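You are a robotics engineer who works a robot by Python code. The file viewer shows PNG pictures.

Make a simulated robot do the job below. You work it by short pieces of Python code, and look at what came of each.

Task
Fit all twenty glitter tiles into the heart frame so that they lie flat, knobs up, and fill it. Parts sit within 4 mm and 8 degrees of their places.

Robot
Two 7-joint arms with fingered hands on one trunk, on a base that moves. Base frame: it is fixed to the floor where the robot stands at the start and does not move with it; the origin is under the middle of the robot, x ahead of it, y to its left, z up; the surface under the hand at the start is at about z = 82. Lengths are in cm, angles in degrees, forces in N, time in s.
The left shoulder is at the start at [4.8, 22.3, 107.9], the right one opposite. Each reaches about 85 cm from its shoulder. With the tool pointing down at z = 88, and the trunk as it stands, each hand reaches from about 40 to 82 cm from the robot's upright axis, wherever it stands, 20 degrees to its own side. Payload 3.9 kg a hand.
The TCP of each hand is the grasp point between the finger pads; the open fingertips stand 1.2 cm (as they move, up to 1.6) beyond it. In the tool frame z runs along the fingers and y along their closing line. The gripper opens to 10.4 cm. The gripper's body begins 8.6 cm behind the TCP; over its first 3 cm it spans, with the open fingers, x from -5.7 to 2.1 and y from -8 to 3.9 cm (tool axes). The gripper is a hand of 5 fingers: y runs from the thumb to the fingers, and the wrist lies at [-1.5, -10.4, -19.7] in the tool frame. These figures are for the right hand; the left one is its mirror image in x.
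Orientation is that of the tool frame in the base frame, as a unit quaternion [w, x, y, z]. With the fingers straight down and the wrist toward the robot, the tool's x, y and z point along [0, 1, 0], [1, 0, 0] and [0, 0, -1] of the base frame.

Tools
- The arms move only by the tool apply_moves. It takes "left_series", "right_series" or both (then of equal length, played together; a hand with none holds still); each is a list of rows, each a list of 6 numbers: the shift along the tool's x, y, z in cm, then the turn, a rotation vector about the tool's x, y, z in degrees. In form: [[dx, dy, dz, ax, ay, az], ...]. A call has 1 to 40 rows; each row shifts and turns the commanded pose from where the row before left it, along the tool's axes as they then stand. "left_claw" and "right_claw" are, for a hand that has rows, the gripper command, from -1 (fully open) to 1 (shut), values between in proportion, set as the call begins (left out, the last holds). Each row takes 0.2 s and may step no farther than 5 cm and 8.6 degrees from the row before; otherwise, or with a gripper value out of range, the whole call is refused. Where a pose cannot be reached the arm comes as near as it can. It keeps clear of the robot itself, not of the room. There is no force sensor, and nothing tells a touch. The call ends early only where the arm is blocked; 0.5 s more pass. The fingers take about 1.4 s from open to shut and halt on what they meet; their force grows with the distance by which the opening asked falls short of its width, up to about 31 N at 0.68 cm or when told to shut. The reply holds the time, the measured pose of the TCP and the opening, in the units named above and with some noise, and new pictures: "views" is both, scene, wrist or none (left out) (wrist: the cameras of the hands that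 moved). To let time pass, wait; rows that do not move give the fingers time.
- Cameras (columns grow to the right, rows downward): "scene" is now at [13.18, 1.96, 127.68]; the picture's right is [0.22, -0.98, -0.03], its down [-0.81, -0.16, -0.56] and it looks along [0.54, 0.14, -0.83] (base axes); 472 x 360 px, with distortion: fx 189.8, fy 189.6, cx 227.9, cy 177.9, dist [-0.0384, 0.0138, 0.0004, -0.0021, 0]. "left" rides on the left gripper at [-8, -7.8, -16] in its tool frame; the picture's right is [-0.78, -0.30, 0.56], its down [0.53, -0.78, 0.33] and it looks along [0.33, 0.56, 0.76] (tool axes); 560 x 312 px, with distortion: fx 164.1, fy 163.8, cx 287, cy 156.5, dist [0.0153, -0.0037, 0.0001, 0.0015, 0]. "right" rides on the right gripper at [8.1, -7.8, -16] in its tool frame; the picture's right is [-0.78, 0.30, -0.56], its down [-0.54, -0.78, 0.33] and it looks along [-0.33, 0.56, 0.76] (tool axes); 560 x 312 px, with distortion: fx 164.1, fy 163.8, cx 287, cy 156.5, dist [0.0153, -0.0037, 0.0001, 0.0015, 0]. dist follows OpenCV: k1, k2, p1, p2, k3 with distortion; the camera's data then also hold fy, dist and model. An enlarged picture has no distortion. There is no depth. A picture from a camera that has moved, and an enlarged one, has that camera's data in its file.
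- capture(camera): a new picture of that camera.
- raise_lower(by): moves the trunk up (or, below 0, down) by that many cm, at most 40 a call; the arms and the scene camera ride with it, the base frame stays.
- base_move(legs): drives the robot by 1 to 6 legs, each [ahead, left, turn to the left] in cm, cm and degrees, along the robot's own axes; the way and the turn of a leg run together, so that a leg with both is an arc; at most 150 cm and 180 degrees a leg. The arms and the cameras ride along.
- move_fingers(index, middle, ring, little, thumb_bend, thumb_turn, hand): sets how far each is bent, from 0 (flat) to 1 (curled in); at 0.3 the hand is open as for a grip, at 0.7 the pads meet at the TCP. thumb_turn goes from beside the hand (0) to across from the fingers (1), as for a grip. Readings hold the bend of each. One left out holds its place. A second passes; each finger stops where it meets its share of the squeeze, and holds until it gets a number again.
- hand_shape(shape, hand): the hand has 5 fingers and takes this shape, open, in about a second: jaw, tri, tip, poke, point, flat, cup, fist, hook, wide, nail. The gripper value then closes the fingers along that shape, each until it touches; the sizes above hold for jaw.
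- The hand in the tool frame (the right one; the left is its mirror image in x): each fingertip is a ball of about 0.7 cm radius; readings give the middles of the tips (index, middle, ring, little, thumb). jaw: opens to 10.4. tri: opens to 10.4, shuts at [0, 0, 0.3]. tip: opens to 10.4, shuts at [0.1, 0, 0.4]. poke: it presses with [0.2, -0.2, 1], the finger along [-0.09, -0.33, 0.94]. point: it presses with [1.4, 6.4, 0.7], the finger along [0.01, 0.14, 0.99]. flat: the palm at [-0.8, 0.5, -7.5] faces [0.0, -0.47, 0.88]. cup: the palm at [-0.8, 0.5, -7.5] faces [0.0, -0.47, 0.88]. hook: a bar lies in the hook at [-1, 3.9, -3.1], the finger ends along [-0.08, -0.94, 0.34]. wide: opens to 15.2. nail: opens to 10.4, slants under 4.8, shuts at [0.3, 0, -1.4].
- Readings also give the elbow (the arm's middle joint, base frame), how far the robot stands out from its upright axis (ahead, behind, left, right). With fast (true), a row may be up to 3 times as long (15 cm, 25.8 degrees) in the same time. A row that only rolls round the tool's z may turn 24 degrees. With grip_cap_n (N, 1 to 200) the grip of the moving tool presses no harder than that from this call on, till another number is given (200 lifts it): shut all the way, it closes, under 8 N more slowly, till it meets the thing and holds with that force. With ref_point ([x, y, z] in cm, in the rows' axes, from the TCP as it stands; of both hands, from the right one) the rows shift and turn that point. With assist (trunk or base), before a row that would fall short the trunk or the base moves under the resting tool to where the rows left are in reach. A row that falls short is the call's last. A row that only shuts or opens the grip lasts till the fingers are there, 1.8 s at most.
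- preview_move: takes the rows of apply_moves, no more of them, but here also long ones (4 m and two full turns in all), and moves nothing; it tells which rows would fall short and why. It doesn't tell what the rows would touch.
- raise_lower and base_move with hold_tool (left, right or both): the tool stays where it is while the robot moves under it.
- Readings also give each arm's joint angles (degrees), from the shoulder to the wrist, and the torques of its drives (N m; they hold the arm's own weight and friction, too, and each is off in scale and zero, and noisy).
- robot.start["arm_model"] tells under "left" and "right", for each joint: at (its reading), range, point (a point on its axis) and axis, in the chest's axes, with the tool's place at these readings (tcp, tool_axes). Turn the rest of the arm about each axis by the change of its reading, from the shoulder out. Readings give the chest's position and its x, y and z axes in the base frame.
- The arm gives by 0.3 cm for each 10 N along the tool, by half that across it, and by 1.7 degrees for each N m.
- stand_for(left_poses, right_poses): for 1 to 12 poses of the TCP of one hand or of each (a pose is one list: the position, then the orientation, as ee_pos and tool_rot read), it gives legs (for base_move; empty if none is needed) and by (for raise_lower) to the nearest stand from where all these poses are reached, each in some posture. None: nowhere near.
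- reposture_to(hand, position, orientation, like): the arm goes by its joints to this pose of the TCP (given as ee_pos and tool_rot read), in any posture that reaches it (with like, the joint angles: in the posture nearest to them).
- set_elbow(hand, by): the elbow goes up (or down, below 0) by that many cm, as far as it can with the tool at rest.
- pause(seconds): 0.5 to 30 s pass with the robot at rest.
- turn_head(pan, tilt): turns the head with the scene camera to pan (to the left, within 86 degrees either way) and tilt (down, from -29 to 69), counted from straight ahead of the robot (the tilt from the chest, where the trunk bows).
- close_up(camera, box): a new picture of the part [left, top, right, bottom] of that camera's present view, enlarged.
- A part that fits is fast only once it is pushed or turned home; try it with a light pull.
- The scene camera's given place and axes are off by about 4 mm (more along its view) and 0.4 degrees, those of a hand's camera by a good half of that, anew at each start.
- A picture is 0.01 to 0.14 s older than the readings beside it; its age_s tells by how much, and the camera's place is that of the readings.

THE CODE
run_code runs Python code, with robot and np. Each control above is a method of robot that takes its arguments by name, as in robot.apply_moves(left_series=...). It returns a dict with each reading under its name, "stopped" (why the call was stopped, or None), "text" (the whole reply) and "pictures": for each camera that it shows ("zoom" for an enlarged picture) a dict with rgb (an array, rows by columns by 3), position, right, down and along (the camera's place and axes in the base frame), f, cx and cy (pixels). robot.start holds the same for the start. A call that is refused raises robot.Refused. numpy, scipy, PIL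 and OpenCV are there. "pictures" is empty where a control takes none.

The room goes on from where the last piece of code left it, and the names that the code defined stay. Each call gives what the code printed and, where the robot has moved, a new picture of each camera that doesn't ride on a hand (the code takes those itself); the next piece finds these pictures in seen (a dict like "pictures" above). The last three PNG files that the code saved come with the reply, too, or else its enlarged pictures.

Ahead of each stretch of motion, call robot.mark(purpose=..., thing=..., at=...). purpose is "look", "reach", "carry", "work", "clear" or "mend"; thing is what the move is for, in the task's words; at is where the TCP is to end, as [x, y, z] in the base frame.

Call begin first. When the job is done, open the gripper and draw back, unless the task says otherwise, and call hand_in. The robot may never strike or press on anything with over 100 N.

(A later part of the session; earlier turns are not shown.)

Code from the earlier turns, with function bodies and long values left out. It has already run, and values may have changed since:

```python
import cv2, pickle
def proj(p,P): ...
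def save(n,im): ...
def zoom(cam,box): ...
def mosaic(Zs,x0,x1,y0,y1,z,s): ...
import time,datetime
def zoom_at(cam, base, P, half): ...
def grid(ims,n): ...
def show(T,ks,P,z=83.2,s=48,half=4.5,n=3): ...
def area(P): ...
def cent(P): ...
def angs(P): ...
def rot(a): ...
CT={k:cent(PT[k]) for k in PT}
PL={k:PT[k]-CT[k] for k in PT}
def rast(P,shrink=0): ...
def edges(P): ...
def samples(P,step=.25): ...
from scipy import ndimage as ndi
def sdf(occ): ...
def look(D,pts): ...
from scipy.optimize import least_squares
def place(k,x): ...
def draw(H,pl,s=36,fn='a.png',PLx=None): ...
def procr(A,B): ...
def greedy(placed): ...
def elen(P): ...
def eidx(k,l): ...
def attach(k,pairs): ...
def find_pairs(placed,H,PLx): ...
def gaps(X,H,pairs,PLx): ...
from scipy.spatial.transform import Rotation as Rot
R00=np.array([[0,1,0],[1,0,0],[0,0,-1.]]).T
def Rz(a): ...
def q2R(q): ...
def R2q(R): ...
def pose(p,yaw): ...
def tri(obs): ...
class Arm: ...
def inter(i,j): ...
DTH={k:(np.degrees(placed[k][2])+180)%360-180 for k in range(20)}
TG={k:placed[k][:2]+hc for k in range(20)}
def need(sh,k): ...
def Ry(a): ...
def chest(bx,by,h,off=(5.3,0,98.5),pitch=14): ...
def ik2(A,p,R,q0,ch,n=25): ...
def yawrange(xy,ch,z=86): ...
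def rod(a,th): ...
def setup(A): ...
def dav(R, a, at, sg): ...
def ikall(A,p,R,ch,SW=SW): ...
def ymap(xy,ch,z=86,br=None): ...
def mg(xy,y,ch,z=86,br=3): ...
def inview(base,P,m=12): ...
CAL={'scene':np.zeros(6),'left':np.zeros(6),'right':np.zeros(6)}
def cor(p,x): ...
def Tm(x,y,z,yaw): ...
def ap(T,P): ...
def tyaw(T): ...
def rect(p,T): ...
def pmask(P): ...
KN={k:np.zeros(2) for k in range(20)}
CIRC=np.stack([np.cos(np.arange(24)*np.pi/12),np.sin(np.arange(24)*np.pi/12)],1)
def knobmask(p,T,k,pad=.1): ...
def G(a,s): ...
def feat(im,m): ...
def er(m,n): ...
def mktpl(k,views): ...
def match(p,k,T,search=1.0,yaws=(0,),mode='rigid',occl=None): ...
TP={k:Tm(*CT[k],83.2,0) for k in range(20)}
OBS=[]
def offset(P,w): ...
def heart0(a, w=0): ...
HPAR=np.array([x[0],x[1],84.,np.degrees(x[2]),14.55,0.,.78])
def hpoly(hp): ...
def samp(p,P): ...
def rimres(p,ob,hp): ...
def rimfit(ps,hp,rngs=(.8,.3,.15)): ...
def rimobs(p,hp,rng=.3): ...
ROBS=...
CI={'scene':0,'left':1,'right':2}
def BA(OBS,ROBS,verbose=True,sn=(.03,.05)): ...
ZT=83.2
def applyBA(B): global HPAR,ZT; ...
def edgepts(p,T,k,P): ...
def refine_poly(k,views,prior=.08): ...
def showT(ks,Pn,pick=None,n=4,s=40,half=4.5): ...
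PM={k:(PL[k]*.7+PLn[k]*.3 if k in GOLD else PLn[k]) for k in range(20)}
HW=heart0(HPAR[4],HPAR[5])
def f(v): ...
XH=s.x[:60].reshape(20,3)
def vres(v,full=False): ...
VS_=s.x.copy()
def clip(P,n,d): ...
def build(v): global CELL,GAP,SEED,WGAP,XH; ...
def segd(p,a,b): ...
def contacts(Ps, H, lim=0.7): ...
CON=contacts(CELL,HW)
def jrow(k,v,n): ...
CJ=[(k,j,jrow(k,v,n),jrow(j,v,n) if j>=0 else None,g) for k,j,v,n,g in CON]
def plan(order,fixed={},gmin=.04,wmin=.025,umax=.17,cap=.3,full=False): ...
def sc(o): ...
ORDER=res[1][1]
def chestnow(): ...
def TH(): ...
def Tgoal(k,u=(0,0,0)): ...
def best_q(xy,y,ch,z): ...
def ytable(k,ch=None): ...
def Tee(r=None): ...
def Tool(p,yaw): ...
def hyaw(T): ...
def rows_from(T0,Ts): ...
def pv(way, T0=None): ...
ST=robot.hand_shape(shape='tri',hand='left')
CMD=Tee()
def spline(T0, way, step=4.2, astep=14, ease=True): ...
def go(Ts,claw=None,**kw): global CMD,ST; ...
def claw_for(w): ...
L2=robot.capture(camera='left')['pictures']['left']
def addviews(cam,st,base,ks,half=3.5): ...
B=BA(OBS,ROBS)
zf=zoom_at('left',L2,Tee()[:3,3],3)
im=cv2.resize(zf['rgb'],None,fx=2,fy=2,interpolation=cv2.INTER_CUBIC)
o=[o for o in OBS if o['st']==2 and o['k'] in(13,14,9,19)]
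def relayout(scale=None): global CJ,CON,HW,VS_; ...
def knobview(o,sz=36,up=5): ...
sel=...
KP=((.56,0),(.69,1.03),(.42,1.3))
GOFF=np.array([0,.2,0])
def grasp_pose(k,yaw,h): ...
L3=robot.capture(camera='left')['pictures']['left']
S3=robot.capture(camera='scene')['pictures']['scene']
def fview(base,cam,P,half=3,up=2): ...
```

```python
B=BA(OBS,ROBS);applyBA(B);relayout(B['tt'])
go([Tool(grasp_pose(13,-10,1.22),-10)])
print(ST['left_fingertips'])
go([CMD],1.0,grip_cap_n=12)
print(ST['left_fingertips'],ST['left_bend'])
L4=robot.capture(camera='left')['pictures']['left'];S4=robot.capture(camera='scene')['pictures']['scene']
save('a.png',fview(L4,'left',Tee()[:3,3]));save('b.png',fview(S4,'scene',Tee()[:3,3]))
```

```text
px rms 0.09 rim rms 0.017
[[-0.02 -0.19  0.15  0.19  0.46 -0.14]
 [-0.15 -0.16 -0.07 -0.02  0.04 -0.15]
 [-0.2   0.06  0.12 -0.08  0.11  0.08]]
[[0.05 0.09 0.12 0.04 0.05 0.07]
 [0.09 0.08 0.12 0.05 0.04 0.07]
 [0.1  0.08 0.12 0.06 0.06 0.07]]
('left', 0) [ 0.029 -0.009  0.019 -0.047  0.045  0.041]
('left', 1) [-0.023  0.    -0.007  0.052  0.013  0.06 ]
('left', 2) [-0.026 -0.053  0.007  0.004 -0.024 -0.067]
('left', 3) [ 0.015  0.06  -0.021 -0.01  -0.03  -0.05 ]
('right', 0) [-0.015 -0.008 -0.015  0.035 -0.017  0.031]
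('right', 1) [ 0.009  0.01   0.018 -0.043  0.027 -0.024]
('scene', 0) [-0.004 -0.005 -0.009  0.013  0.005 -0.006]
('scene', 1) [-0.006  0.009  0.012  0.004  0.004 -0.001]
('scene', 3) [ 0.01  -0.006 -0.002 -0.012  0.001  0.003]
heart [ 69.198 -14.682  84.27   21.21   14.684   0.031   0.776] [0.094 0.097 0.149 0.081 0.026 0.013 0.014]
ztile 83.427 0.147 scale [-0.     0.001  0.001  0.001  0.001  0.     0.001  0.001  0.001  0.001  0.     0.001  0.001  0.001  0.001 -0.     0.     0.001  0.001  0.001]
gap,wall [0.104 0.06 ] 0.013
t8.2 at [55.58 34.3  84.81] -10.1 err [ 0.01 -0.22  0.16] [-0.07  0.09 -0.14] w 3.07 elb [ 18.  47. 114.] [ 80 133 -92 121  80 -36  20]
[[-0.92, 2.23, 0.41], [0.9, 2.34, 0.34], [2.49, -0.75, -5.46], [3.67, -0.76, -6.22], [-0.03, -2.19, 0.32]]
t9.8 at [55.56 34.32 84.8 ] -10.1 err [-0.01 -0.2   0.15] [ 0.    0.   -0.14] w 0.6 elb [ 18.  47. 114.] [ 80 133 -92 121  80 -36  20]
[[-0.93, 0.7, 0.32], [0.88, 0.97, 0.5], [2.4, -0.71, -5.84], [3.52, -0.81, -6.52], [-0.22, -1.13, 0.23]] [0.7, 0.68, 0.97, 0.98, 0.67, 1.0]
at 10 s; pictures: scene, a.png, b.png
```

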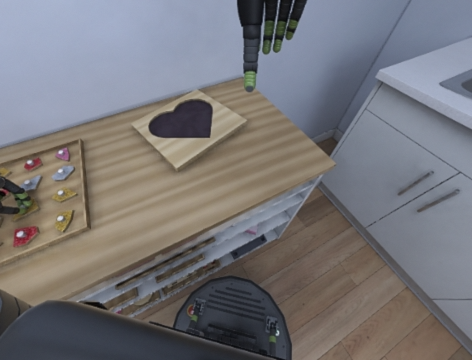

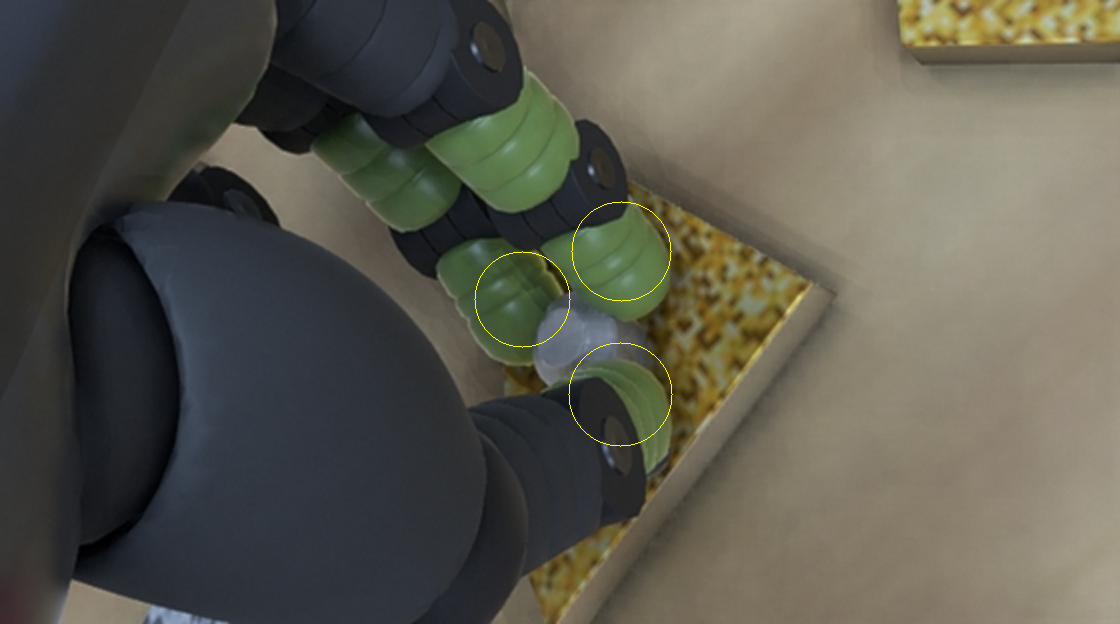

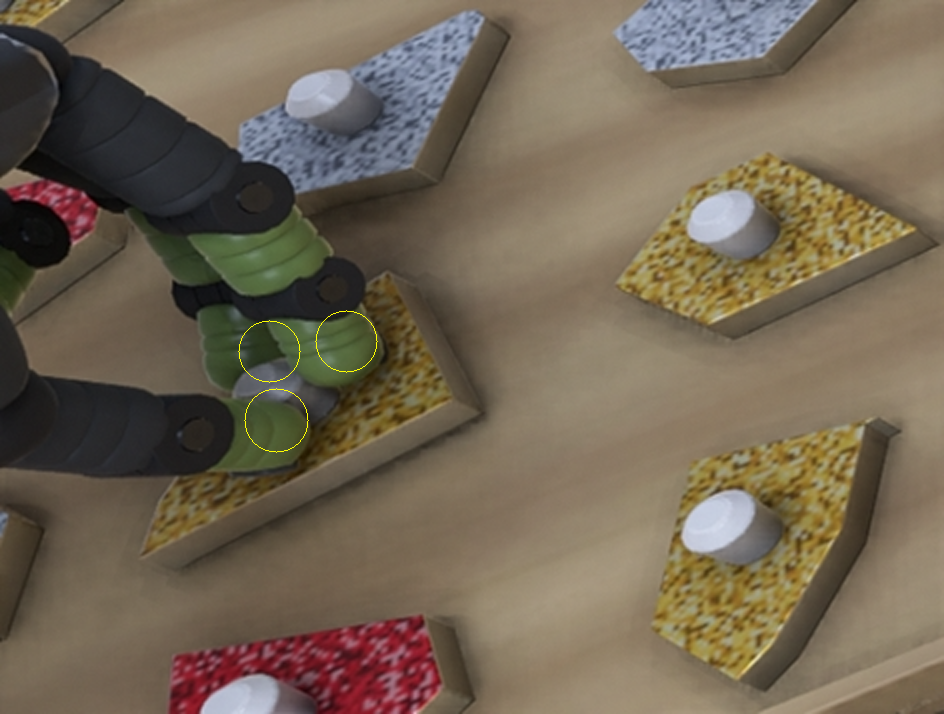

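```python
def occl(p,T,im):
    f=cv2.GaussianBlur(im.astype(np.float32),(0,0),2)
    bad=((f[...,1]>f[...,0]+6)&(f[...,1]>f[...,2]+8))|((f.max(-1)<85)&(f[...,0]<f[...,2]+12)&(f.max(-1)<68))
    bad=cv2.morphologyEx(bad.astype(np.uint8),cv2.MORPH_OPEN,np.ones((5,5),np.uint8))
    return cv2.dilate(bad,np.ones((7,7),np.uint8))==0
def fit6(ms,T0,free=(0,1,2,3,4,5),sig=(9,9,9,30,30,30)):
    # ms: list of (picture,match); pose change in the tile's own axes
    free=list(free)
    def mk(v):
        x=np.zeros(6);x[free]=v;D=np.eye(4);D[:3,:3]=Rot.from_rotvec(np.radians(x[3:])).as_matrix();D[:3,3]=x[:3];return T0@D
    f=lambda v:np.r_[np.concatenate([(proj(p,ap(mk(v),m['loc']))-m['uv']).ravel()/.25 for p,m in ms]),v/np.array(sig)[free]]
    s=least_squares(f,np.zeros(len(free)));sd=np.sqrt(np.diag(np.linalg.inv(s.jac.T@s.jac)))
    return mk(s.x),s.fun[:8*len(ms)].std()*.25,sd
def tilt(T): return np.degrees(T[:2,2])
def desc(T): return f"{T[:3,3].round(3)} yaw {tyaw(T):.2f} tilt {tilt(T).round(1)}"
def see(cam,base,k,T,search=.7,yaws=(-9,-6,-3,0,3,6,9),half=3.4,mode='affine'):
    p=zoom_at(cam,base,T[:3,3],half);c=cor(p,cam);m=match(c,k,T,search,yaws,mode=mode,occl=occl)
    if m: m.update(p=p,cam=cam)
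    return c,m
ms=[see('left',L4,13,TP[13]),see('scene',S4,13,TP[13])]
for c,m in ms: print(m['area'],m['ncc'],desc(fit6([(c,m)],TP[13],(0,1,5))[0]),desc(fit6([(c,m)],TP[13])[0]))
T,e,sd=fit6(ms,TP[13]);print(desc(TP[13]),'\n',desc(T),e,sd.round(2))
HOLD=np.linalg.inv(Tee())@T;print(HOLD[:3,3])
robot.mark(purpose='carry',thing='glitter tile',at=[*map(float,TG[13]),85.6])
go(spline(CMD,[(CMD[:3,3]+[0,0,2.5],-10)],step=2));print(ST['left_fingertips'])
L5=robot.capture(camera='left')['pictures']['left'];S5=robot.capture(camera='scene')['pictures']['scene']
T0=Tee()@HOLD;ms=[see('left',L5,13,T0),see('scene',S5,13,T0)]
for c,m in ms: print(m['area'],m['ncc'],desc(fit6([(c,m)],T0,(0,1,5))[0]),desc(fit6([(c,m)],T0)[0]))
T,e,sd=fit6(ms,T0);print(desc(T0),'\n',desc(T),e,sd.round(2))
save('a.png',fview(L5,'left',Tee()[:3,3]));save('b.png',fview(S5,'scene',Tee()[:3,3]))
```

```text
3.7504 0.9605658650398254 [55.534 34.539 83.427] yaw 0.79 tilt [0. 0.] [55.522 34.519 83.444] yaw 0.25 tilt [0.2 1.4]
7.1915655 0.923350989818573 [55.553 34.717 83.427] yaw 0.78 tilt [0. 0.] [55.47  34.625 83.508] yaw 0.29 tilt [0.3 1.4]
[55.769 34.488 83.427] yaw -0.15 tilt [ 0. -0.] 
 [55.375 34.465 83.668] yaw 0.84 tilt [1.1 1.5] 0.8936464587047115 [0.01 0.01 0.01 0.23 0.3  0.17]
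[ 0.11038972 -0.20787615  1.1320645 ]
t11.0 at [55.53 34.47 87.13] -10.1 err [-0.04 -0.05 -0.02] [ 0.    0.   -0.14] w 0.63 elb [ 17.  47. 114.] [ 80 134 -87 121  85 -40  18]
[[-0.93, 0.7, 0.32], [1.0, 0.95, 0.39], [2.52, -0.7, -6.49], [3.7, -0.52, -7.04], [-0.13, -1.22, 0.29]]
3.5392 0.971051037311554 [55.517 34.697 85.992] yaw 1.21 tilt [1.1 1.5] [55.474 34.672 86.1  ] yaw 1.38 tilt [0.6 0.8]
7.147225 0.9128730893135071 [55.545 34.703 85.992] yaw 1.35 tilt [1.1 1.5] [55.473 34.627 86.076] yaw 1.25 tilt [0.5 1.1]
[55.345 34.615 85.998] yaw 0.84 tilt [1.1 1.5] 
 [55.524 34.693 86.013] yaw 1.15 tilt [0.4 1. ] 0.22516886045537016 [0.01 0.01 0.01 0.22 0.3  0.17]
at 11 s; pictures: scene, a.png, b.png
```

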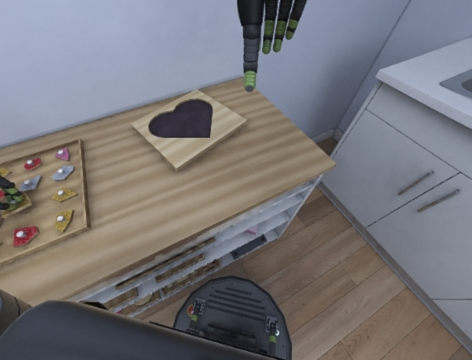

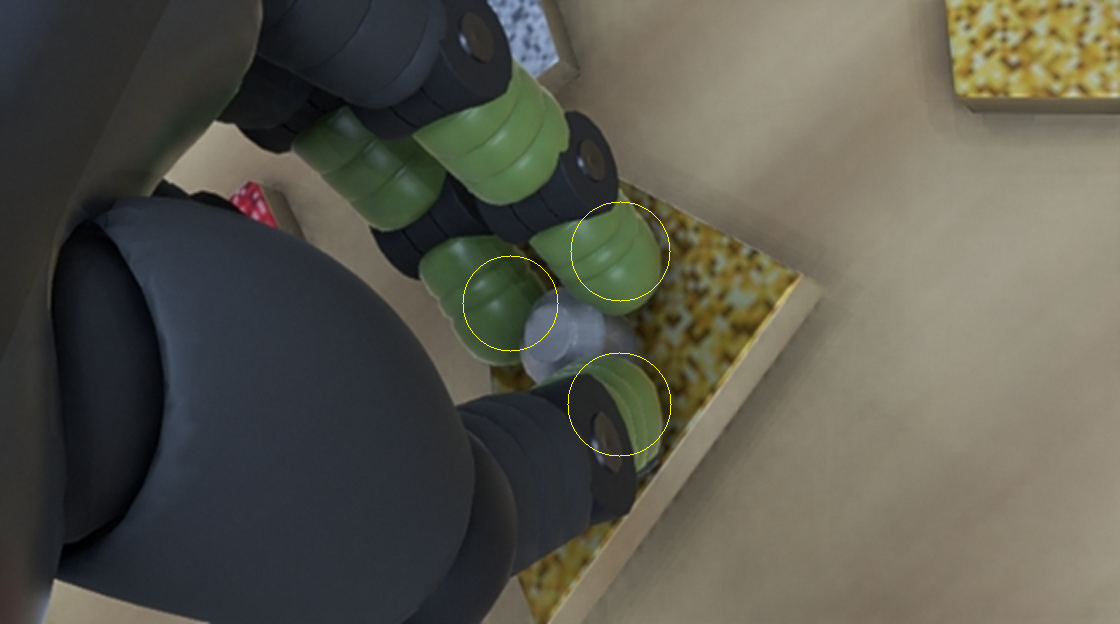

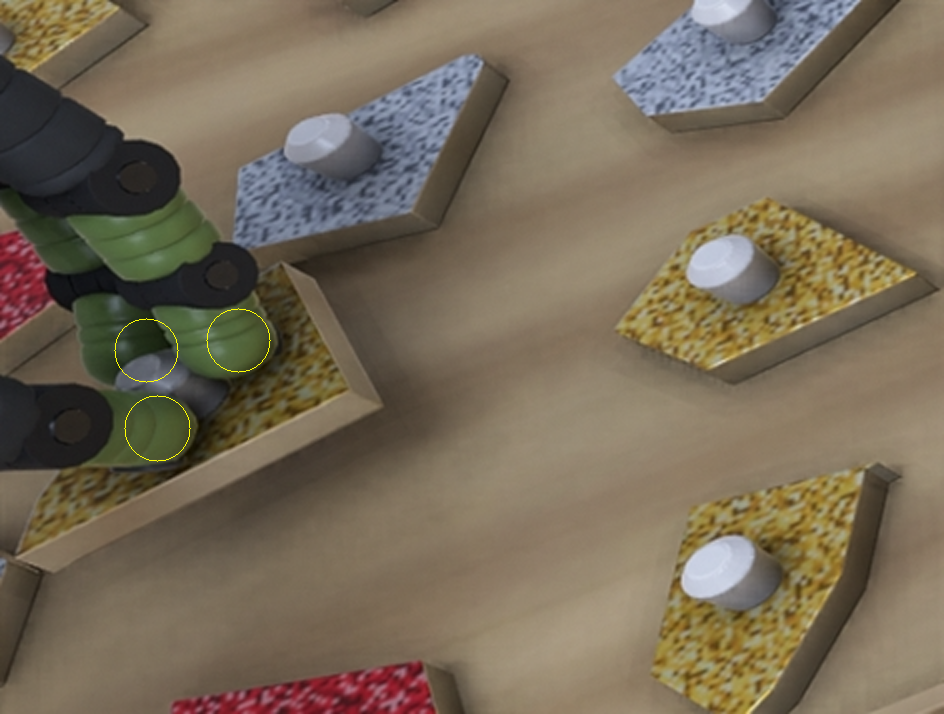

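```python
HOLD=np.linalg.inv(CMD)@T
DONE={}      # tile -> pose in the base frame (heart as reference)
ZS=HPAR[2]   # top of a seated tile
def u_of(k,T):
    D=np.linalg.inv(TH())@T;return np.array([D[0,3]-XH[k,0],D[1,3]-XH[k,1],(np.radians(tyaw(D))-XH[k,2]+np.pi)%(2*np.pi)-np.pi])
def Tseat(k,u,dz=0): T=Tgoal(k,u);T[2,3]=ZS+dz;return T
U,EN,CL=plan(ORDER,full=True);print(U[13],EN[13],CL[13])
def flat(T): return Tm(*T[:3,3],tyaw(T))
Tg=Tseat(13,U[13]+np.r_[EN[13],0],1.35);C=Tg@np.linalg.inv(flat(T))@CMD
p1=C[:3,3];y1=hyaw(C);p0=CMD[:3,3]
go(spline(CMD,[([p0[0],p0[1],90],-10),([p1[0],p1[1],90],y1),(p1,y1)]))
BS={c:robot.capture(camera=c)['pictures'][c] for c in CI}
T0=CMD@HOLD;ims=[]
for c in CI:
    pc,m=see(c,BS[c],13,T0)
    if m: print(c,m['area'],m['ncc'],desc(fit6([(pc,m)],T0,(0,1,5))[0]))
    ims.append(cv2.resize(pc['rgb'],(560,312) if c!='scene' else (472,357))[:312,:472])
print(desc(T0))
save('a.png',cv2.resize(np.vstack([BS['left']['rgb'],BS['right']['rgb']]),None,fx=2,fy=2,interpolation=cv2.INTER_CUBIC));save('b.png',np.hstack(ims))
```

```text
[ 0.01388323  0.05224064 -0.        ] [-0.45        0.31432268] 0.3
t14.5 at [76.67 -6.59 86.64] -48.9 err [-0.06 -0.08 -0.11] [ 0.19 -0.17 -0.26] w 0.59 elb [ 50.  25. 103.] [ 80  55 -65  75  75 -61   3]
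scene 7.1249213 0.9068611264228821 [76.676 -6.452 85.623] yaw -40.58 tilt [0.9 0.5]
left 3.2637393 0.9515492916107178 [76.819 -6.581 85.622] yaw -39.82 tilt [0.9 0.5]
right 4.6541677 0.9377661347389221 [76.706 -6.436 85.622] yaw -39.83 tilt [0.9 0.5]
[76.797 -6.347 85.62 ] yaw -37.48 tilt [0.9 0.5]
at 15 s; pictures: scene, a.png, b.png
```

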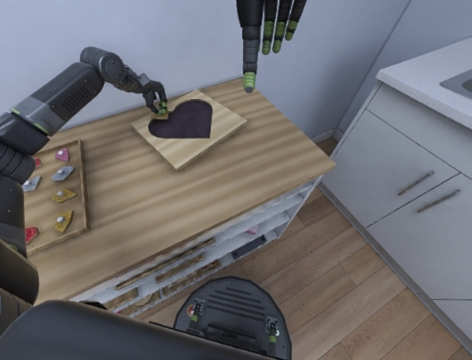

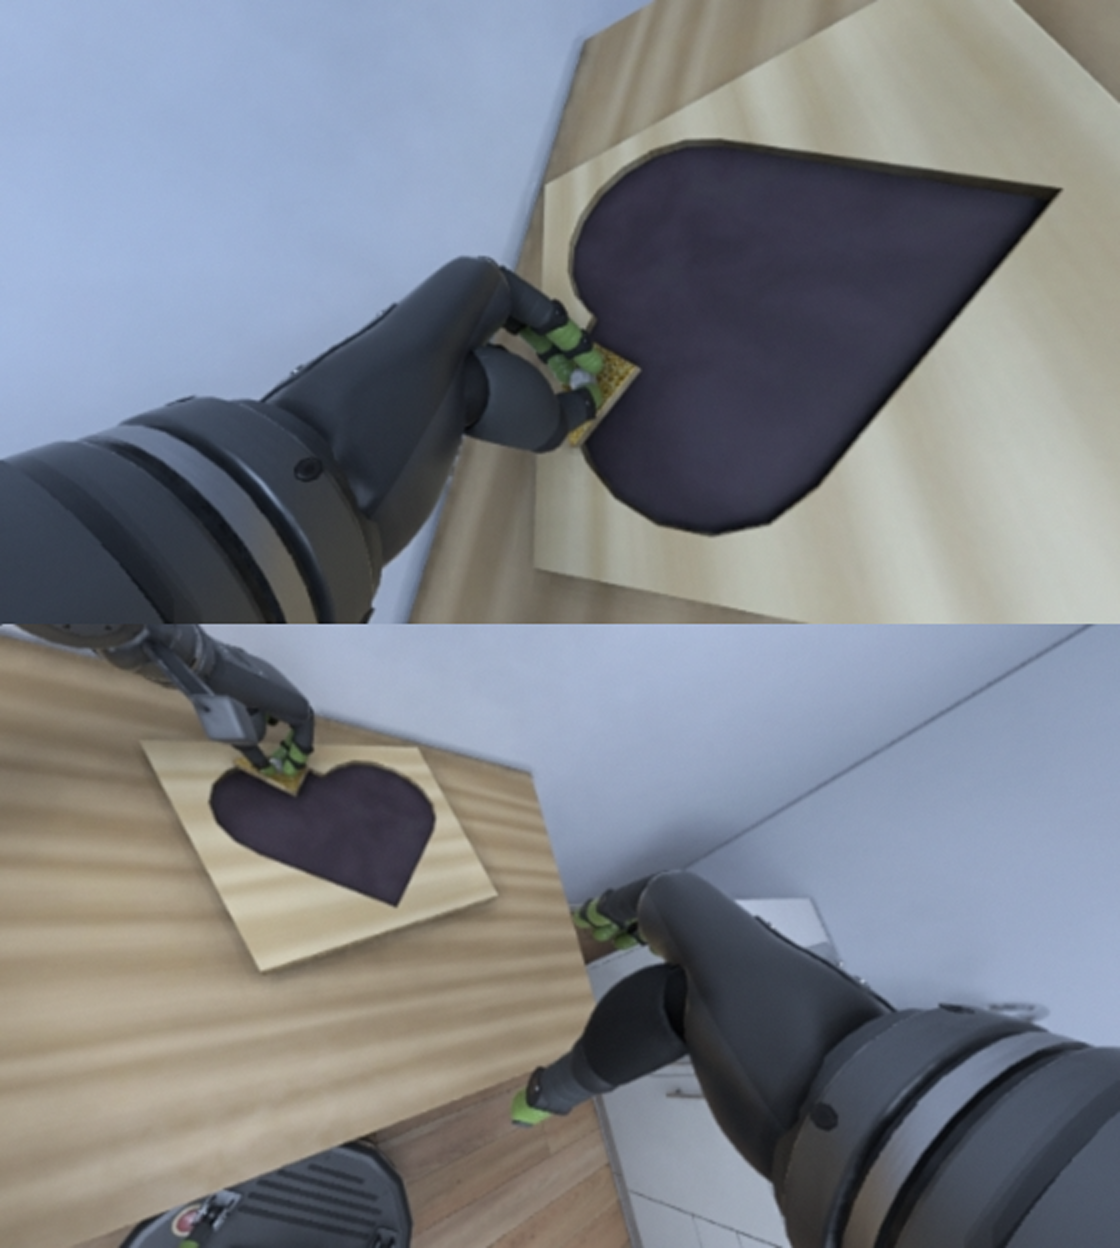

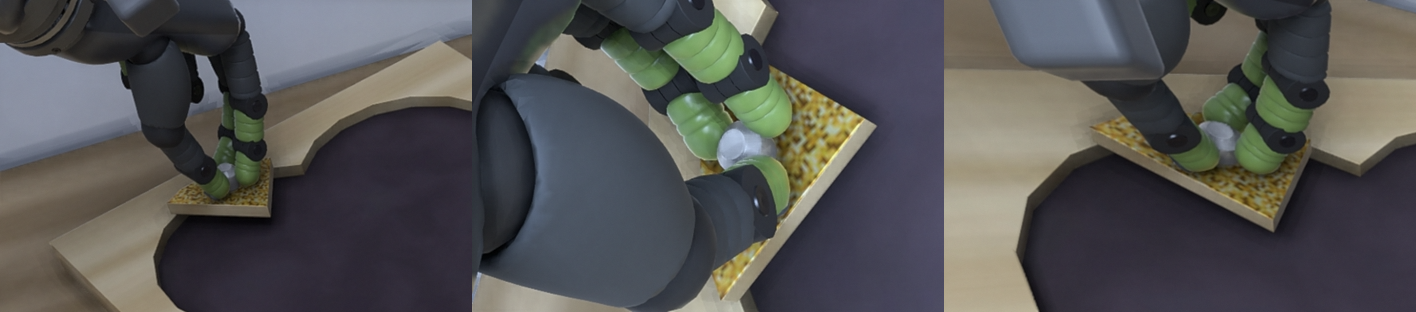

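```python
H3=hpoly(HPAR)
RP=[H3[2],H3[4],H3[6],H3[8],(H3[8]+H3[9])/2,H3[9]*.85+H3[8]*.15,(H3[9]+H3[10])/2,H3[11],H3[14],H3[17]]
ZL6=[zoom_at('left',BS['left'],P,3.5) for P in RP if inview(BS['left'],P)]
hp,obs,res_=rimfit([cor(p,'left') for p in ZL6],HPAR,(.3,.2));print(hp.round(3),len(res_),res_.std())
for p in ZL6:
    ob=rimobs(cor(p,'left'),hp,.2)
    if ob: ROBS.append(dict(cam='left',st=6,p=p,ob=ob))
addviews('left',5,L5,[4,9,14,18,19]) if False else None
B=BA(OBS,ROBS,sn=(.06,.08));applyBA(B);relayout(B['tt']);ZS=HPAR[2]
pc=[cor(o['p'],CAL['left']+B['nz'][('left',6)]) for o in ROBS if o['st']==6];ob=[o['ob'] for o in ROBS if o['st']==6]
r=np.concatenate([rimres(p,o,HPAR) for p,o in zip(pc,ob)]);ii=np.array([q[0] for o in ob for q in o]);lv=np.array([q[1] for o in ob for q in o])
for i in np.unique(ii): print(i,lv[ii==i][0],(ii==i).sum(),np.median(r[ii==i]).round(3),r[ii==i].std().round(3))
save('a.png',mosaic(pc,56,86,-28,2,HPAR[2],36))
```

```text
[ 69.266 -14.944  84.27   21.392  14.684   0.031   0.776] 50 0.048173790939799906
px rms 0.09 rim rms 0.016
[[-0.01 -0.15  0.09  0.2   0.48 -0.12]
 [-0.09 -0.14 -0.12  0.01  0.03 -0.12]
 [-0.17  0.11  0.09 -0.09  0.14  0.09]]
[[0.07 0.1  0.13 0.05 0.07 0.08]
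 [0.1  0.1  0.13 0.06 0.05 0.07]
 [0.11 0.09 0.12 0.08 0.07 0.09]]
('left', 0) [ 0.027 -0.024  0.029 -0.054  0.047  0.027]
('left', 1) [-0.036 -0.032 -0.024  0.052  0.031  0.053]
('left', 2) [-0.04  -0.077 -0.019 -0.003 -0.002 -0.087]
('left', 3) [ 0.007  0.037 -0.05  -0.005 -0.027 -0.07 ]
('left', 6) [ 0.03   0.08   0.057  0.013 -0.041  0.042]
('right', 0) [-0.038  0.002 -0.028  0.031  0.001  0.044]
('right', 1) [ 0.018  0.011  0.035 -0.052  0.028 -0.024]
('scene', 0) [-0.027 -0.001 -0.006  0.014  0.018 -0.01 ]
('scene', 1) [ 0.001  0.012  0.011  0.014  0.009 -0.   ]
('scene', 3) [ 0.026 -0.017 -0.003 -0.014  0.002  0.002]
heart [ 69.088 -14.721  84.344  21.188  14.676   0.025   0.765] [0.118 0.111 0.155 0.089 0.03  0.013 0.014]
ztile 83.482 0.156 scale [-0.001 -0.001 -0.001 -0.001 -0.    -0.001 -0.001 -0.001 -0.001 -0.001 -0.001 -0.001 -0.001 -0.001 -0.001 -0.001 -0.001 -0.001 -0.001 -0.001]
gap,wall [0.106 0.055] 0.013
2 1 4 0.009 0.002
3 1 4 -0.004 0.003
9 1 20 0.001 0.012
10 1 2 0.006 0.003
11 1 4 0.004 0.002
12 1 4 0.0 0.003
13 1 3 -0.005 0.0
14 1 2 -0.001 0.0
15 1 3 -0.0 0.002
16 1 2 0.001 0.003
17 1 2 -0.003 0.001
at 15 s; pictures: a.png
```

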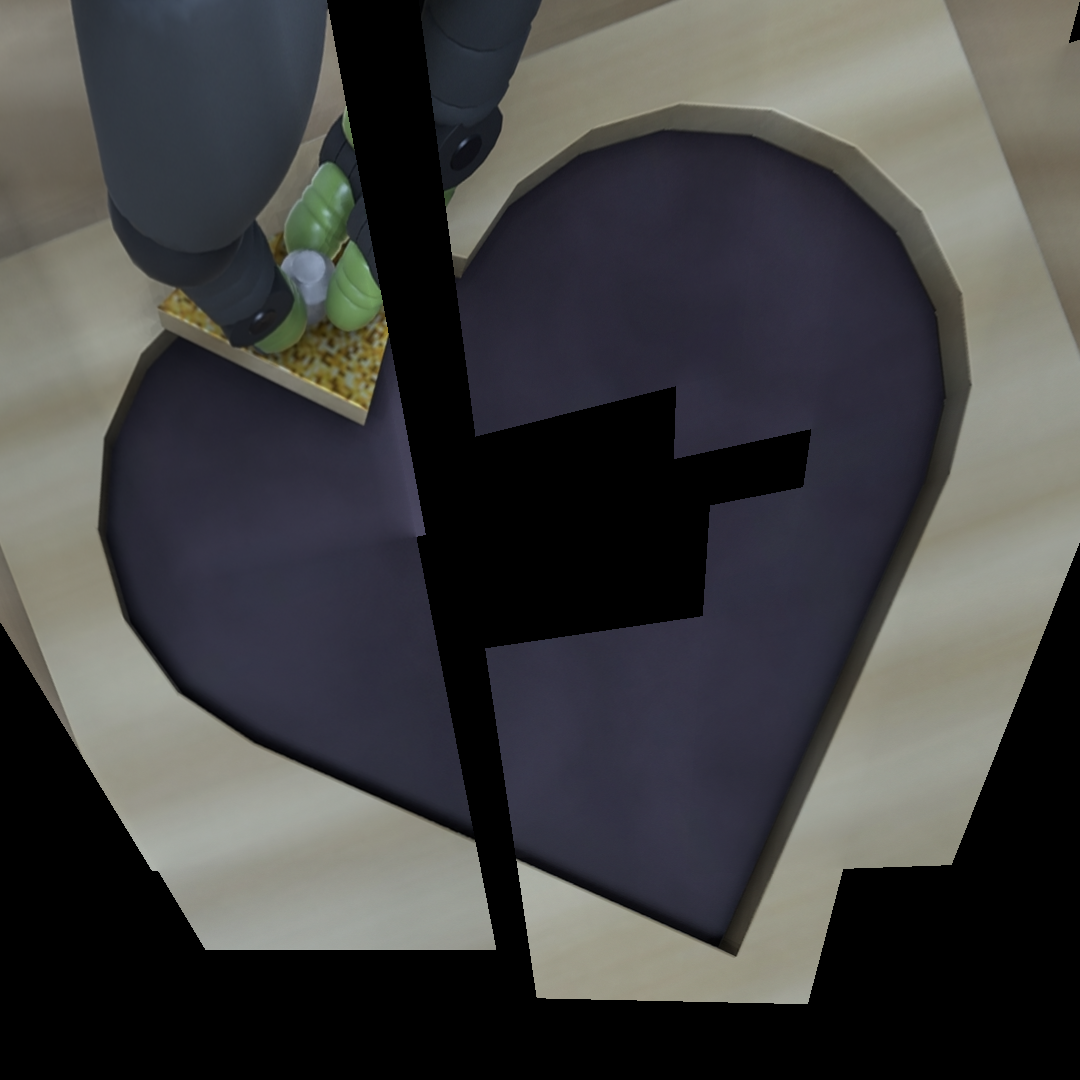

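```python
def rimtop(p,hp,rng=.2):
    # top edge where the wall (or a seam) shows darker than the frame's top
    H=hpoly(hp);out=[];o=np.arange(-rng-.12,rng+.121,.015)
    for i,(a,b) in enumerate(edges(H)):
        L=np.linalg.norm(b-a);t=(b-a)/L;n=np.array([t[1],-t[0],0]);c=p['position']-(a+b)/2
        if -(c@n)/c[2]*hp[6]<.1: continue
        ns=max(2,int(L/1.2))
        for j in range(ns):
            s=.25+(L-.5)*(j+np.linspace(0,1,14))/ns
            col,ok=samp(p,a+s[:,None,None]*t+o[None,:,None]*n)
            if not ok.all(): continue
            sdv=col.std(0).mean(-1);col=col.mean(0);g=col[:,:2].mean(1);d=ndi.gaussian_filter1d(g,2,order=1)
            sc=d*(d>=np.roll(d,1))*(d>np.roll(d,-1))*(np.roll(g,-7)>120)*(np.roll(sdv,-7)<6)*(np.roll(col[:,0]-col[:,2],7)>2);sc[:8]=0;sc[-8:]=0
            m=sc.argmax()
            if sc[m]<2.5: continue
            off=o[m]+.015*.5*(d[m-1]-d[m+1])/min(-1e-6,d[m-1]-2*d[m]+d[m+1])
            out.append((i,0,proj(p,a+s.mean()*t+off*n)))
    return out
def covered(p,uv,Ts,own):
    # is this pixel on or near a tile (top or foot)?
    for k,T in Ts.items():
        P=offset(PL[k],.3);Q=np.vstack([proj(p,ap(T,P)),proj(p,ap(T,np.c_[P,np.full(len(P),-.8)]))])
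        if cv2.pointPolygonTest(cv2.convexHull(Q.astype(np.float32)),(float(uv[0]),float(uv[1])),False)>=0: return True
    return False
def inpic(p,P,m=10):
    uv=proj(p,np.array(P));H,W=p['rgb'].shape[:2];return m<uv[0]<W-m and m<uv[1]<H-m
NZ={c:np.zeros(6) for c in CI}
SNZ={'left':(.1,.15),'scene':(.06,.06),'right':(.06,.08)}
def shoot(k,T0,cams=CI):
    global BS
    BS={c:robot.capture(camera=c)['pictures'][c] for c in cams};Z={}
    H3=hpoly(HPAR)
    for c in cams:
        b=cor(BS[c],c);Z[c]=[]
        tg=[T0[:3,3]] if k is not None else []
        tg+=[DONE[j][:3,3] for j in sorted(DONE,key=lambda j:np.linalg.norm(DONE[j][:2,3]-T0[:2,3]))]
        tg+=[H3[19],H3[2],H3[5],H3[8],(H3[8]+H3[9])/2,H3[9]*.85+H3[8]*.15,(H3[9]+H3[10])/2,H3[11],H3[14],H3[17]]
        for P in tg:
            if not inview(b,P,8): continue
            r=2.2 if P is tg[0] or any(P is DONE[j][:3,3] for j in DONE) else 1.6
            if any(all(inpic(cor(z,c),P+[a,bb,0],2) for a,bb in((r,0),(-r,0),(0,r),(0,-r))) for z in Z[c]): continue
            if c=='left' and len(Z[c]):
                uv=proj(b,P)
                if uv[0]<275 and uv[1]>130+(240-uv[0])*.5: continue   # behind the hand
            Z[c].append(zoom_at(c,b,P,3.4))
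    return Z
def solve(k,T0,Z,verbose=True,tsig=2.5):
    cams=list(Z);nz={c:(np.zeros(6) if c=='left' else NZ[c].copy()) for c in cams};Ts=dict(DONE)
    if k is not None: Ts[k]=T0
    for ps in range(2):
        TO=[];RO=[]
        for c in cams:
            pcs=[cor(z,CAL[c]+nz[c]) for z in Z[c]]
            for j,T in Ts.items():
                cand=[(sum(inpic(p,P,3) for P in ap(T,PL[j]*.7))/len(PL[j]),-np.linalg.norm(proj(p,T[:3,3])-[260,165]),i) for i,p in enumerate(pcs)]
                if not cand or max(cand)[0]<.4: continue
                i=max(cand)[2]
                m=match(pcs[i],j,T,.6 if ps==0 else .25,((-9,-6,-3,0,3,6,9) if j==k else (-3,0,3)) if ps==0 else (0,),mode='affine',occl=occl)
                if m and m['area']>1.3 and m['ncc']>.72: TO.append((c,Z[c][i],j,m))
            for z,p in zip(Z[c],pcs):
                ob=[o for o in rimobs(p,HPAR,.35 if ps==0 else .12) if not covered(p,o[2],Ts,None)]
                if c=='left': ob+=[o for o in rimtop(p,HPAR,.3 if ps==0 else .1) if k is None or not covered(p,o[2],{k:Ts[k]},None)]
                if ob: RO.append((c,z,ob))
        js=[j for j in DONE if j!=k and any(t[2]==j for t in TO)];n0=6*len(cams)
        def un(v):
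            n={c:v[6*i:6*i+6] for i,c in enumerate(cams)};T={}
            for i,j in enumerate(js): x=v[n0+6+3*i:n0+9+3*i];T[j]=DONE[j]@Tm(x[0],x[1],0,x[2])
            if k is not None:
                x=v[n0:n0+6];D=np.eye(4);D[:3,:3]=Rot.from_rotvec(np.radians(x[3:])).as_matrix();D[:3,3]=x[:3];T[k]=T0@D
            return n,T
        def f(v,parts=False):
            n,T=un(v);cc={c:cor(Z[c][0],CAL[c]+n[c]) for c in cams if Z[c]}
            def cp(c,z): q=dict(z);q.update({a:cc[c][a] for a in('position','right','down','along')});return q
            r1=[(proj(cp(c,z),ap(T[j],m['loc']))-m['uv']).ravel()/(.3 if c=='left' else .22)*min(1,np.sqrt(m['area']/5)) for c,z,j,m in TO]
            r2=[rimres(cp(c,z),ob,HPAR)/(.02 if c=='left' else .03) for c,z,ob in RO]
            if parts: return r1,r2
            return np.concatenate(r1+r2+[n[c]/np.repeat(SNZ[c],3) for c in cams]+[v[n0:n0+6]/[1,1,.3,tsig,tsig,20],v[n0+6:]/np.tile([.04,.04,.6],len(js))])
        v=np.zeros(n0+6+3*len(js))
        if ps==0: v[:n0]=np.concatenate([nz[c] for c in cams])
        else: v[:n0+6]=vp[:n0+6]
        s=least_squares(f,v,loss='soft_l1',f_scale=1.5,x_scale='jac',max_nfev=30);vp=s.x
        nz,T=un(s.x);Ts.update(T)
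    r1,r2=f(s.x,True);sd=np.sqrt(np.diag(np.linalg.inv(s.jac.T@s.jac)))
    for c in cams: NZ[c]=nz[c]
    mv=''
    for j in js:
        d=np.r_[T[j][:2,3]-DONE[j][:2,3],tyaw(T[j])-tyaw(DONE[j])]
        if np.hypot(*d[:2])>.025 or abs(d[2])>.45: mv+=f' {j}:{d.round(2)}'
        DONE[j]=T[j]
    bad=[(c[0],j,round(float(np.sqrt((r**2).mean())),1)) for (c,z,j,m),r in zip(TO,r1) if np.sqrt((r**2).mean())>2.2]
    if verbose:
        print(' views',[(c[0],round(float(m['area']),1)) for c,z,j,m in TO if j==k],'others',len([1 for t in TO if t[2]!=k]),'rim',{c[0]:sum(len(o) for cc,z,o in RO if cc==c) for c in cams},'res',np.concatenate(r1).std().round(2) if r1 else None,np.median(np.abs(np.concatenate(r2))).round(2) if r2 else None,'bad',bad,'moved',mv)
        if k is not None: print(' tile',k,desc(Ts[k]),'dz',round(Ts[k][2,3]-ZS,3),'u',(u_of(k,Ts[k])*[1,1,57.3]).round(3),'sd',sd[n0:n0+6].round(2))
    solve.last=dict(TO=TO,RO=RO,nz=nz,sd=sd[n0:n0+6],n=sum(t[2]==k for t in TO))
    return Ts.get(k)
def meas(k,T0=None,cams=CI):
    global TT,HOLD,ZZ
    T0=CMD@HOLD if T0 is None else T0
    ZZ=shoot(k,T0,cams);TT=solve(k,T0,ZZ);HOLD=np.linalg.inv(CMD)@TT;return TT
t0=time.time();meas(13);print(time.time()-t0,{c:len(ZZ[c]) for c in ZZ},NZ)
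robot.pause(seconds=1.0) if False else None
```

```text
views [('s', 7.1), ('l', 3.4), ('r', 4.6)] others 0 rim {'s': 83, 'l': 101, 'r': 55} res 0.15 0.34 bad [] moved 
 tile 13 [76.736 -6.482 85.563] yaw -38.85 tilt [ 0.1 -1.5] dz 1.219 u [-0.421  0.267 -1.323] sd [0.02 0.01 0.02 0.26 0.36 0.19]
17.37704038619995 {'scene': 3, 'left': 10, 'right': 4} {'scene': array([-0.02159301, -0.06009807,  0.01751842, -0.04410661,  0.01588796,  0.02625059]), 'left': array([ 0.06683177,  0.09356811, -0.00651454,  0.01252919, -0.12158828,  0.00047426]), 'right': array([ 0.0771789 ,  0.0688535 , -0.11913513, -0.02954231,  0.04369496,  0.07732384])}
at 15 s; pictures: 246_zoom.png, 247_zoom.png, 248_zoom.png
```

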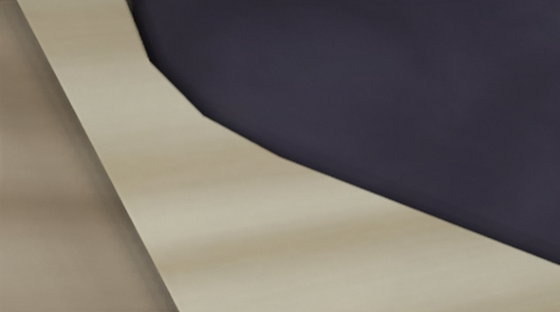

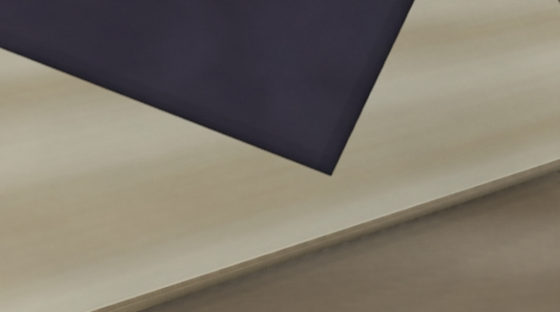

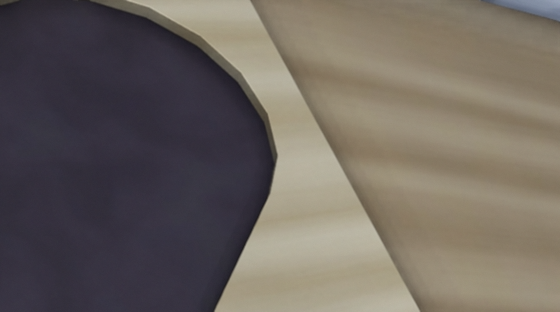

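```python
for c in CI:
    p=cor(ZZ[c][0],CAL[c]+NZ[c])
    for a,b in edges(PL[13]):
        if np.linalg.norm(b-a)<4: continue
        zs=np.arange(.4,1.2,.01);s=np.linspace(.3,.7,20);P=a+s[:,None]*(b-a)
        Q=np.concatenate([np.repeat(P[:,None],len(zs),1),np.broadcast_to(-zs[None,:,None],(20,len(zs),1))],-1)
        g=samp(p,ap(TT,Q))[0].mean((0,2));d=ndi.gaussian_filter1d(g,2,order=1);print(c,round(np.linalg.norm(b-a),1),zs[d.argmin()].round(2),d.min().round(1))
def to_tile(Tg,claw=None,via=None,n=None,**kw):
    C=Tg@np.linalg.inv(HOLD)
    def seg(A,B_,n):
        dr=Rot.from_matrix(B_[:3,:3]@A[:3,:3].T).as_rotvec();out=[]
        for i in range(1,n+1):
            T=np.eye(4);T[:3,:3]=Rot.from_rotvec(dr*i/n).as_matrix()@A[:3,:3];T[:3,3]=A[:3,3]+(B_[:3,3]-A[:3,3])*i/n;out.append(T)
        return out
    Ts=[];A=CMD
    for V in ([] if via is None else [v@np.linalg.inv(HOLD) for v in via])+[C]:
        d=np.linalg.norm(V[:3,3]-A[:3,3]);an=np.degrees(np.linalg.norm(Rot.from_matrix(V[:3,:3]@A[:3,:3].T).as_rotvec()))
        Ts+=seg(A,V,n or int(max(1,np.ceil(d/.35),np.ceil(an/3))));A=V
    return go(Ts,claw,**kw)
U,EN,CL=plan(ORDER,full=True);ue=U[13]+np.r_[EN[13],0];print(ue)
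to_tile(Tseat(13,ue,.2),via=[Tseat(13,ue,1.05)]);meas(13);
save('a.png',np.hstack([ZZ[c][0]['rgb'][:312,:472] for c in CI]))
```

```text
scene 6.0 0.8 -6.2
scene 4.8 0.77 -1.5
left 6.0 0.82 -9.0
left 4.8 1.01 -0.0
right 6.0 0.81 -5.4
right 4.8 0.74 -2.0
[-0.44300805  0.36939759  0.        ]
t16.3 at [76.49 -6.5  85.74] -47.7 err [-0.18 -0.11  0.01] [ 0.2  -0.04 -0.39] w 0.59 elb [ 50.  25. 102.] [ 78  56 -64  77  75 -59   5]
 views [('s', 7.1), ('l', 3.3), ('r', 4.5)] others 0 rim {'s': 79, 'l': 105, 'r': 55} res 0.16 0.4 bad [] moved 
 tile 13 [76.525 -6.377 84.592] yaw -37.61 tilt [ 0.2 -0.1] dz 0.248 u [-0.58   0.442 -0.083] sd [0.02 0.01 0.02 0.27 0.37 0.19]
at 16 s; pictures: scene, a.png
```

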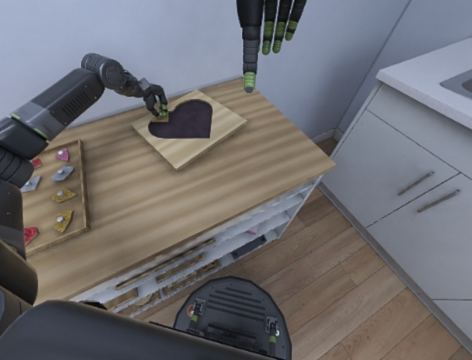

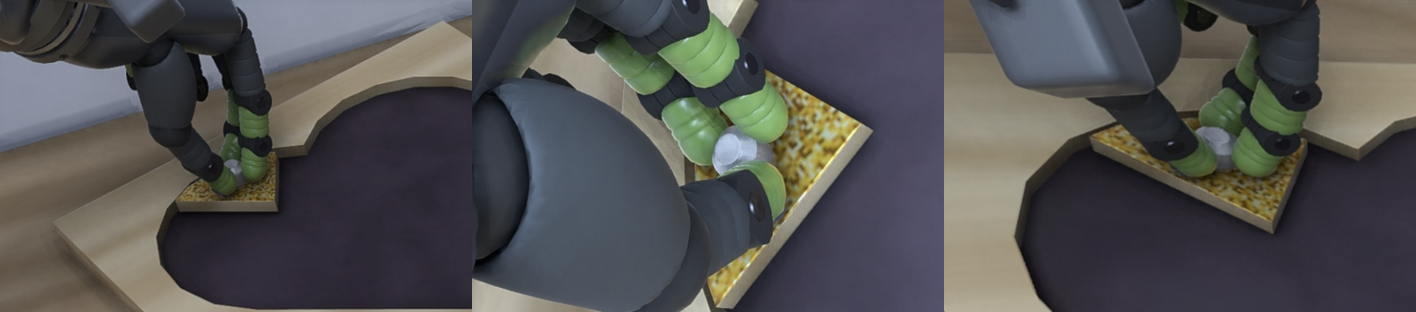

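```python
ZS=HPAR[2]+.02
def mingap(k,T,others=None):
    Hi=np.linalg.inv(TH());Ps={j:ap(Hi@Tj,PL[j])[:,:2] for j,Tj in DONE.items() if j!=k and np.linalg.norm(Tj[:2,3]-T[:2,3])<10};Ps[k]=ap(Hi@T,PL[k])[:,:2]
    g={}
    for a,b,v,n,d in contacts(Ps,HW,.6):
        if k in(a,b): j=b if a==k else a;g[j]=min(g.get(j,9),d)
    return {j:round(float(d),3) for j,d in g.items()}
ug=U[13]+[-.08,0,0];print(ug)
to_tile(Tseat(13,ug,.08));meas(13);print(mingap(13,TT))
save('a.png',np.hstack([ZZ[c][0]['rgb'][:312,:472] for c in CI]))
```

```text
[-0.07300805  0.05507491  0.        ]
t17.1 at [77.08 -6.85 85.55] -47.3 err [-0.2  -0.28 -0.04] [ 0.08  0.05 -0.07] w 0.59 elb [ 51.  25. 102.] [ 78  56 -64  75  75 -58   5]
 views [('s', 7.1), ('l', 3.3), ('r', 4.6)] others 0 rim {'s': 81, 'l': 104, 'r': 64} res 0.25 0.36 bad [] moved 
 tile 13 [77.147 -6.599 84.43 ] yaw -37.30 tilt [0.  0.1] dz 0.066 u [-0.08   0.01   0.232] sd [0.02 0.01 0.02 0.27 0.38 0.2 ]
{-1: 0.117}
at 17 s; pictures: scene, a.png
```

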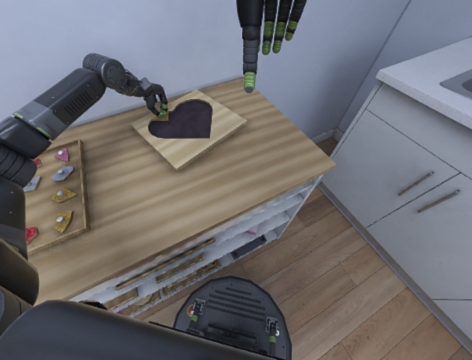

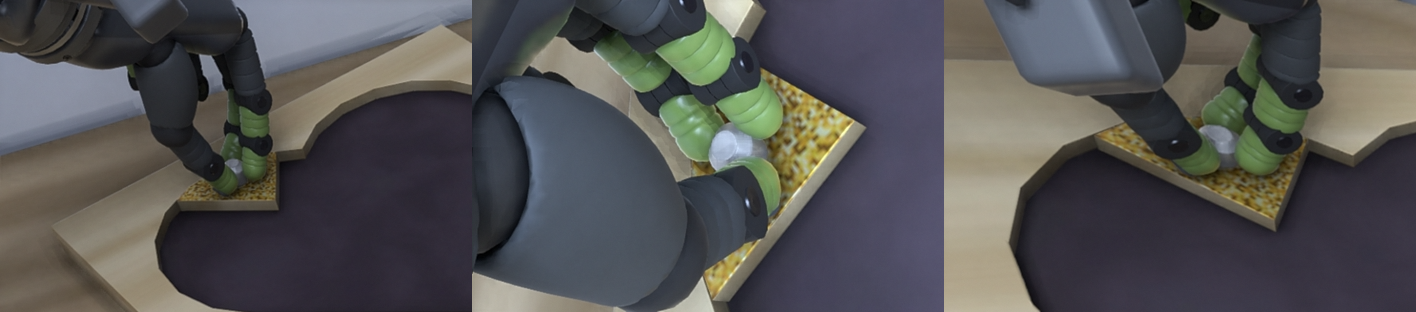

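```python
to_tile(Tseat(13,U[13],0.0));meas(13);print(mingap(13,TT))
if abs(TT[2,3]-ZS)<.08 and np.abs(u_of(13,TT)-U[13])[:2].max()<.08:
    robot.mark(purpose='clear',thing='glitter tile',at=[float(a) for a in CMD[:3,3]+[0,0,4]])
    go([CMD],claw_for(2.2));print(ST['left_fingertips'])
    meas(13,TT);print(mingap(13,TT))
save('a.png',np.hstack([ZZ[c][0]['rgb'][:312,:472] for c in CI]))
```

```text
t17.5 at [77.11 -6.7  85.6 ] -47.7 err [-0.23 -0.2   0.08] [-0.1   0.06 -0.24] w 0.59 elb [ 51.  25. 102.] [ 78  56 -64  75  75 -58   4]
 views [('s', 7.0), ('l', 3.3), ('r', 4.6)] others 0 rim {'s': 79, 'l': 105, 'r': 62} res 0.19 0.35 bad [] moved 
 tile 13 [77.168 -6.496 84.375] yaw -37.16 tilt [0.  0.1] dz 0.011 u [-0.023  0.098  0.369] sd [0.02 0.01 0.02 0.27 0.38 0.19]
{-1: 0.044}
t19.1 at [77.13 -6.66 85.58] -47.7 err [-0.21 -0.16  0.06] [-0.1   0.06 -0.24] w 2.53 elb [ 50.  25. 102.] [ 78  56 -64  75  75 -58   4]
[[-0.95, 1.94, 0.45], [0.84, 1.78, 0.43], [2.42, -0.56, -5.7], [3.69, -0.63, -6.24], [-0.02, -2.04, 0.36]]
 views [('s', 6.5), ('l', 5.8), ('r', 6.0)] others 0 rim {'s': 79, 'l': 100, 'r': 62} res 0.23 0.37 bad [] moved 
 tile 13 [77.15  -6.473 84.347] yaw -37.23 tilt [-0.1 -0. ] dz -0.017 u [-0.032  0.126  0.301] sd [0.02 0.01 0.02 0.24 0.31 0.15]
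{-1: 0.038}
at 19 s; pictures: scene, a.png
```

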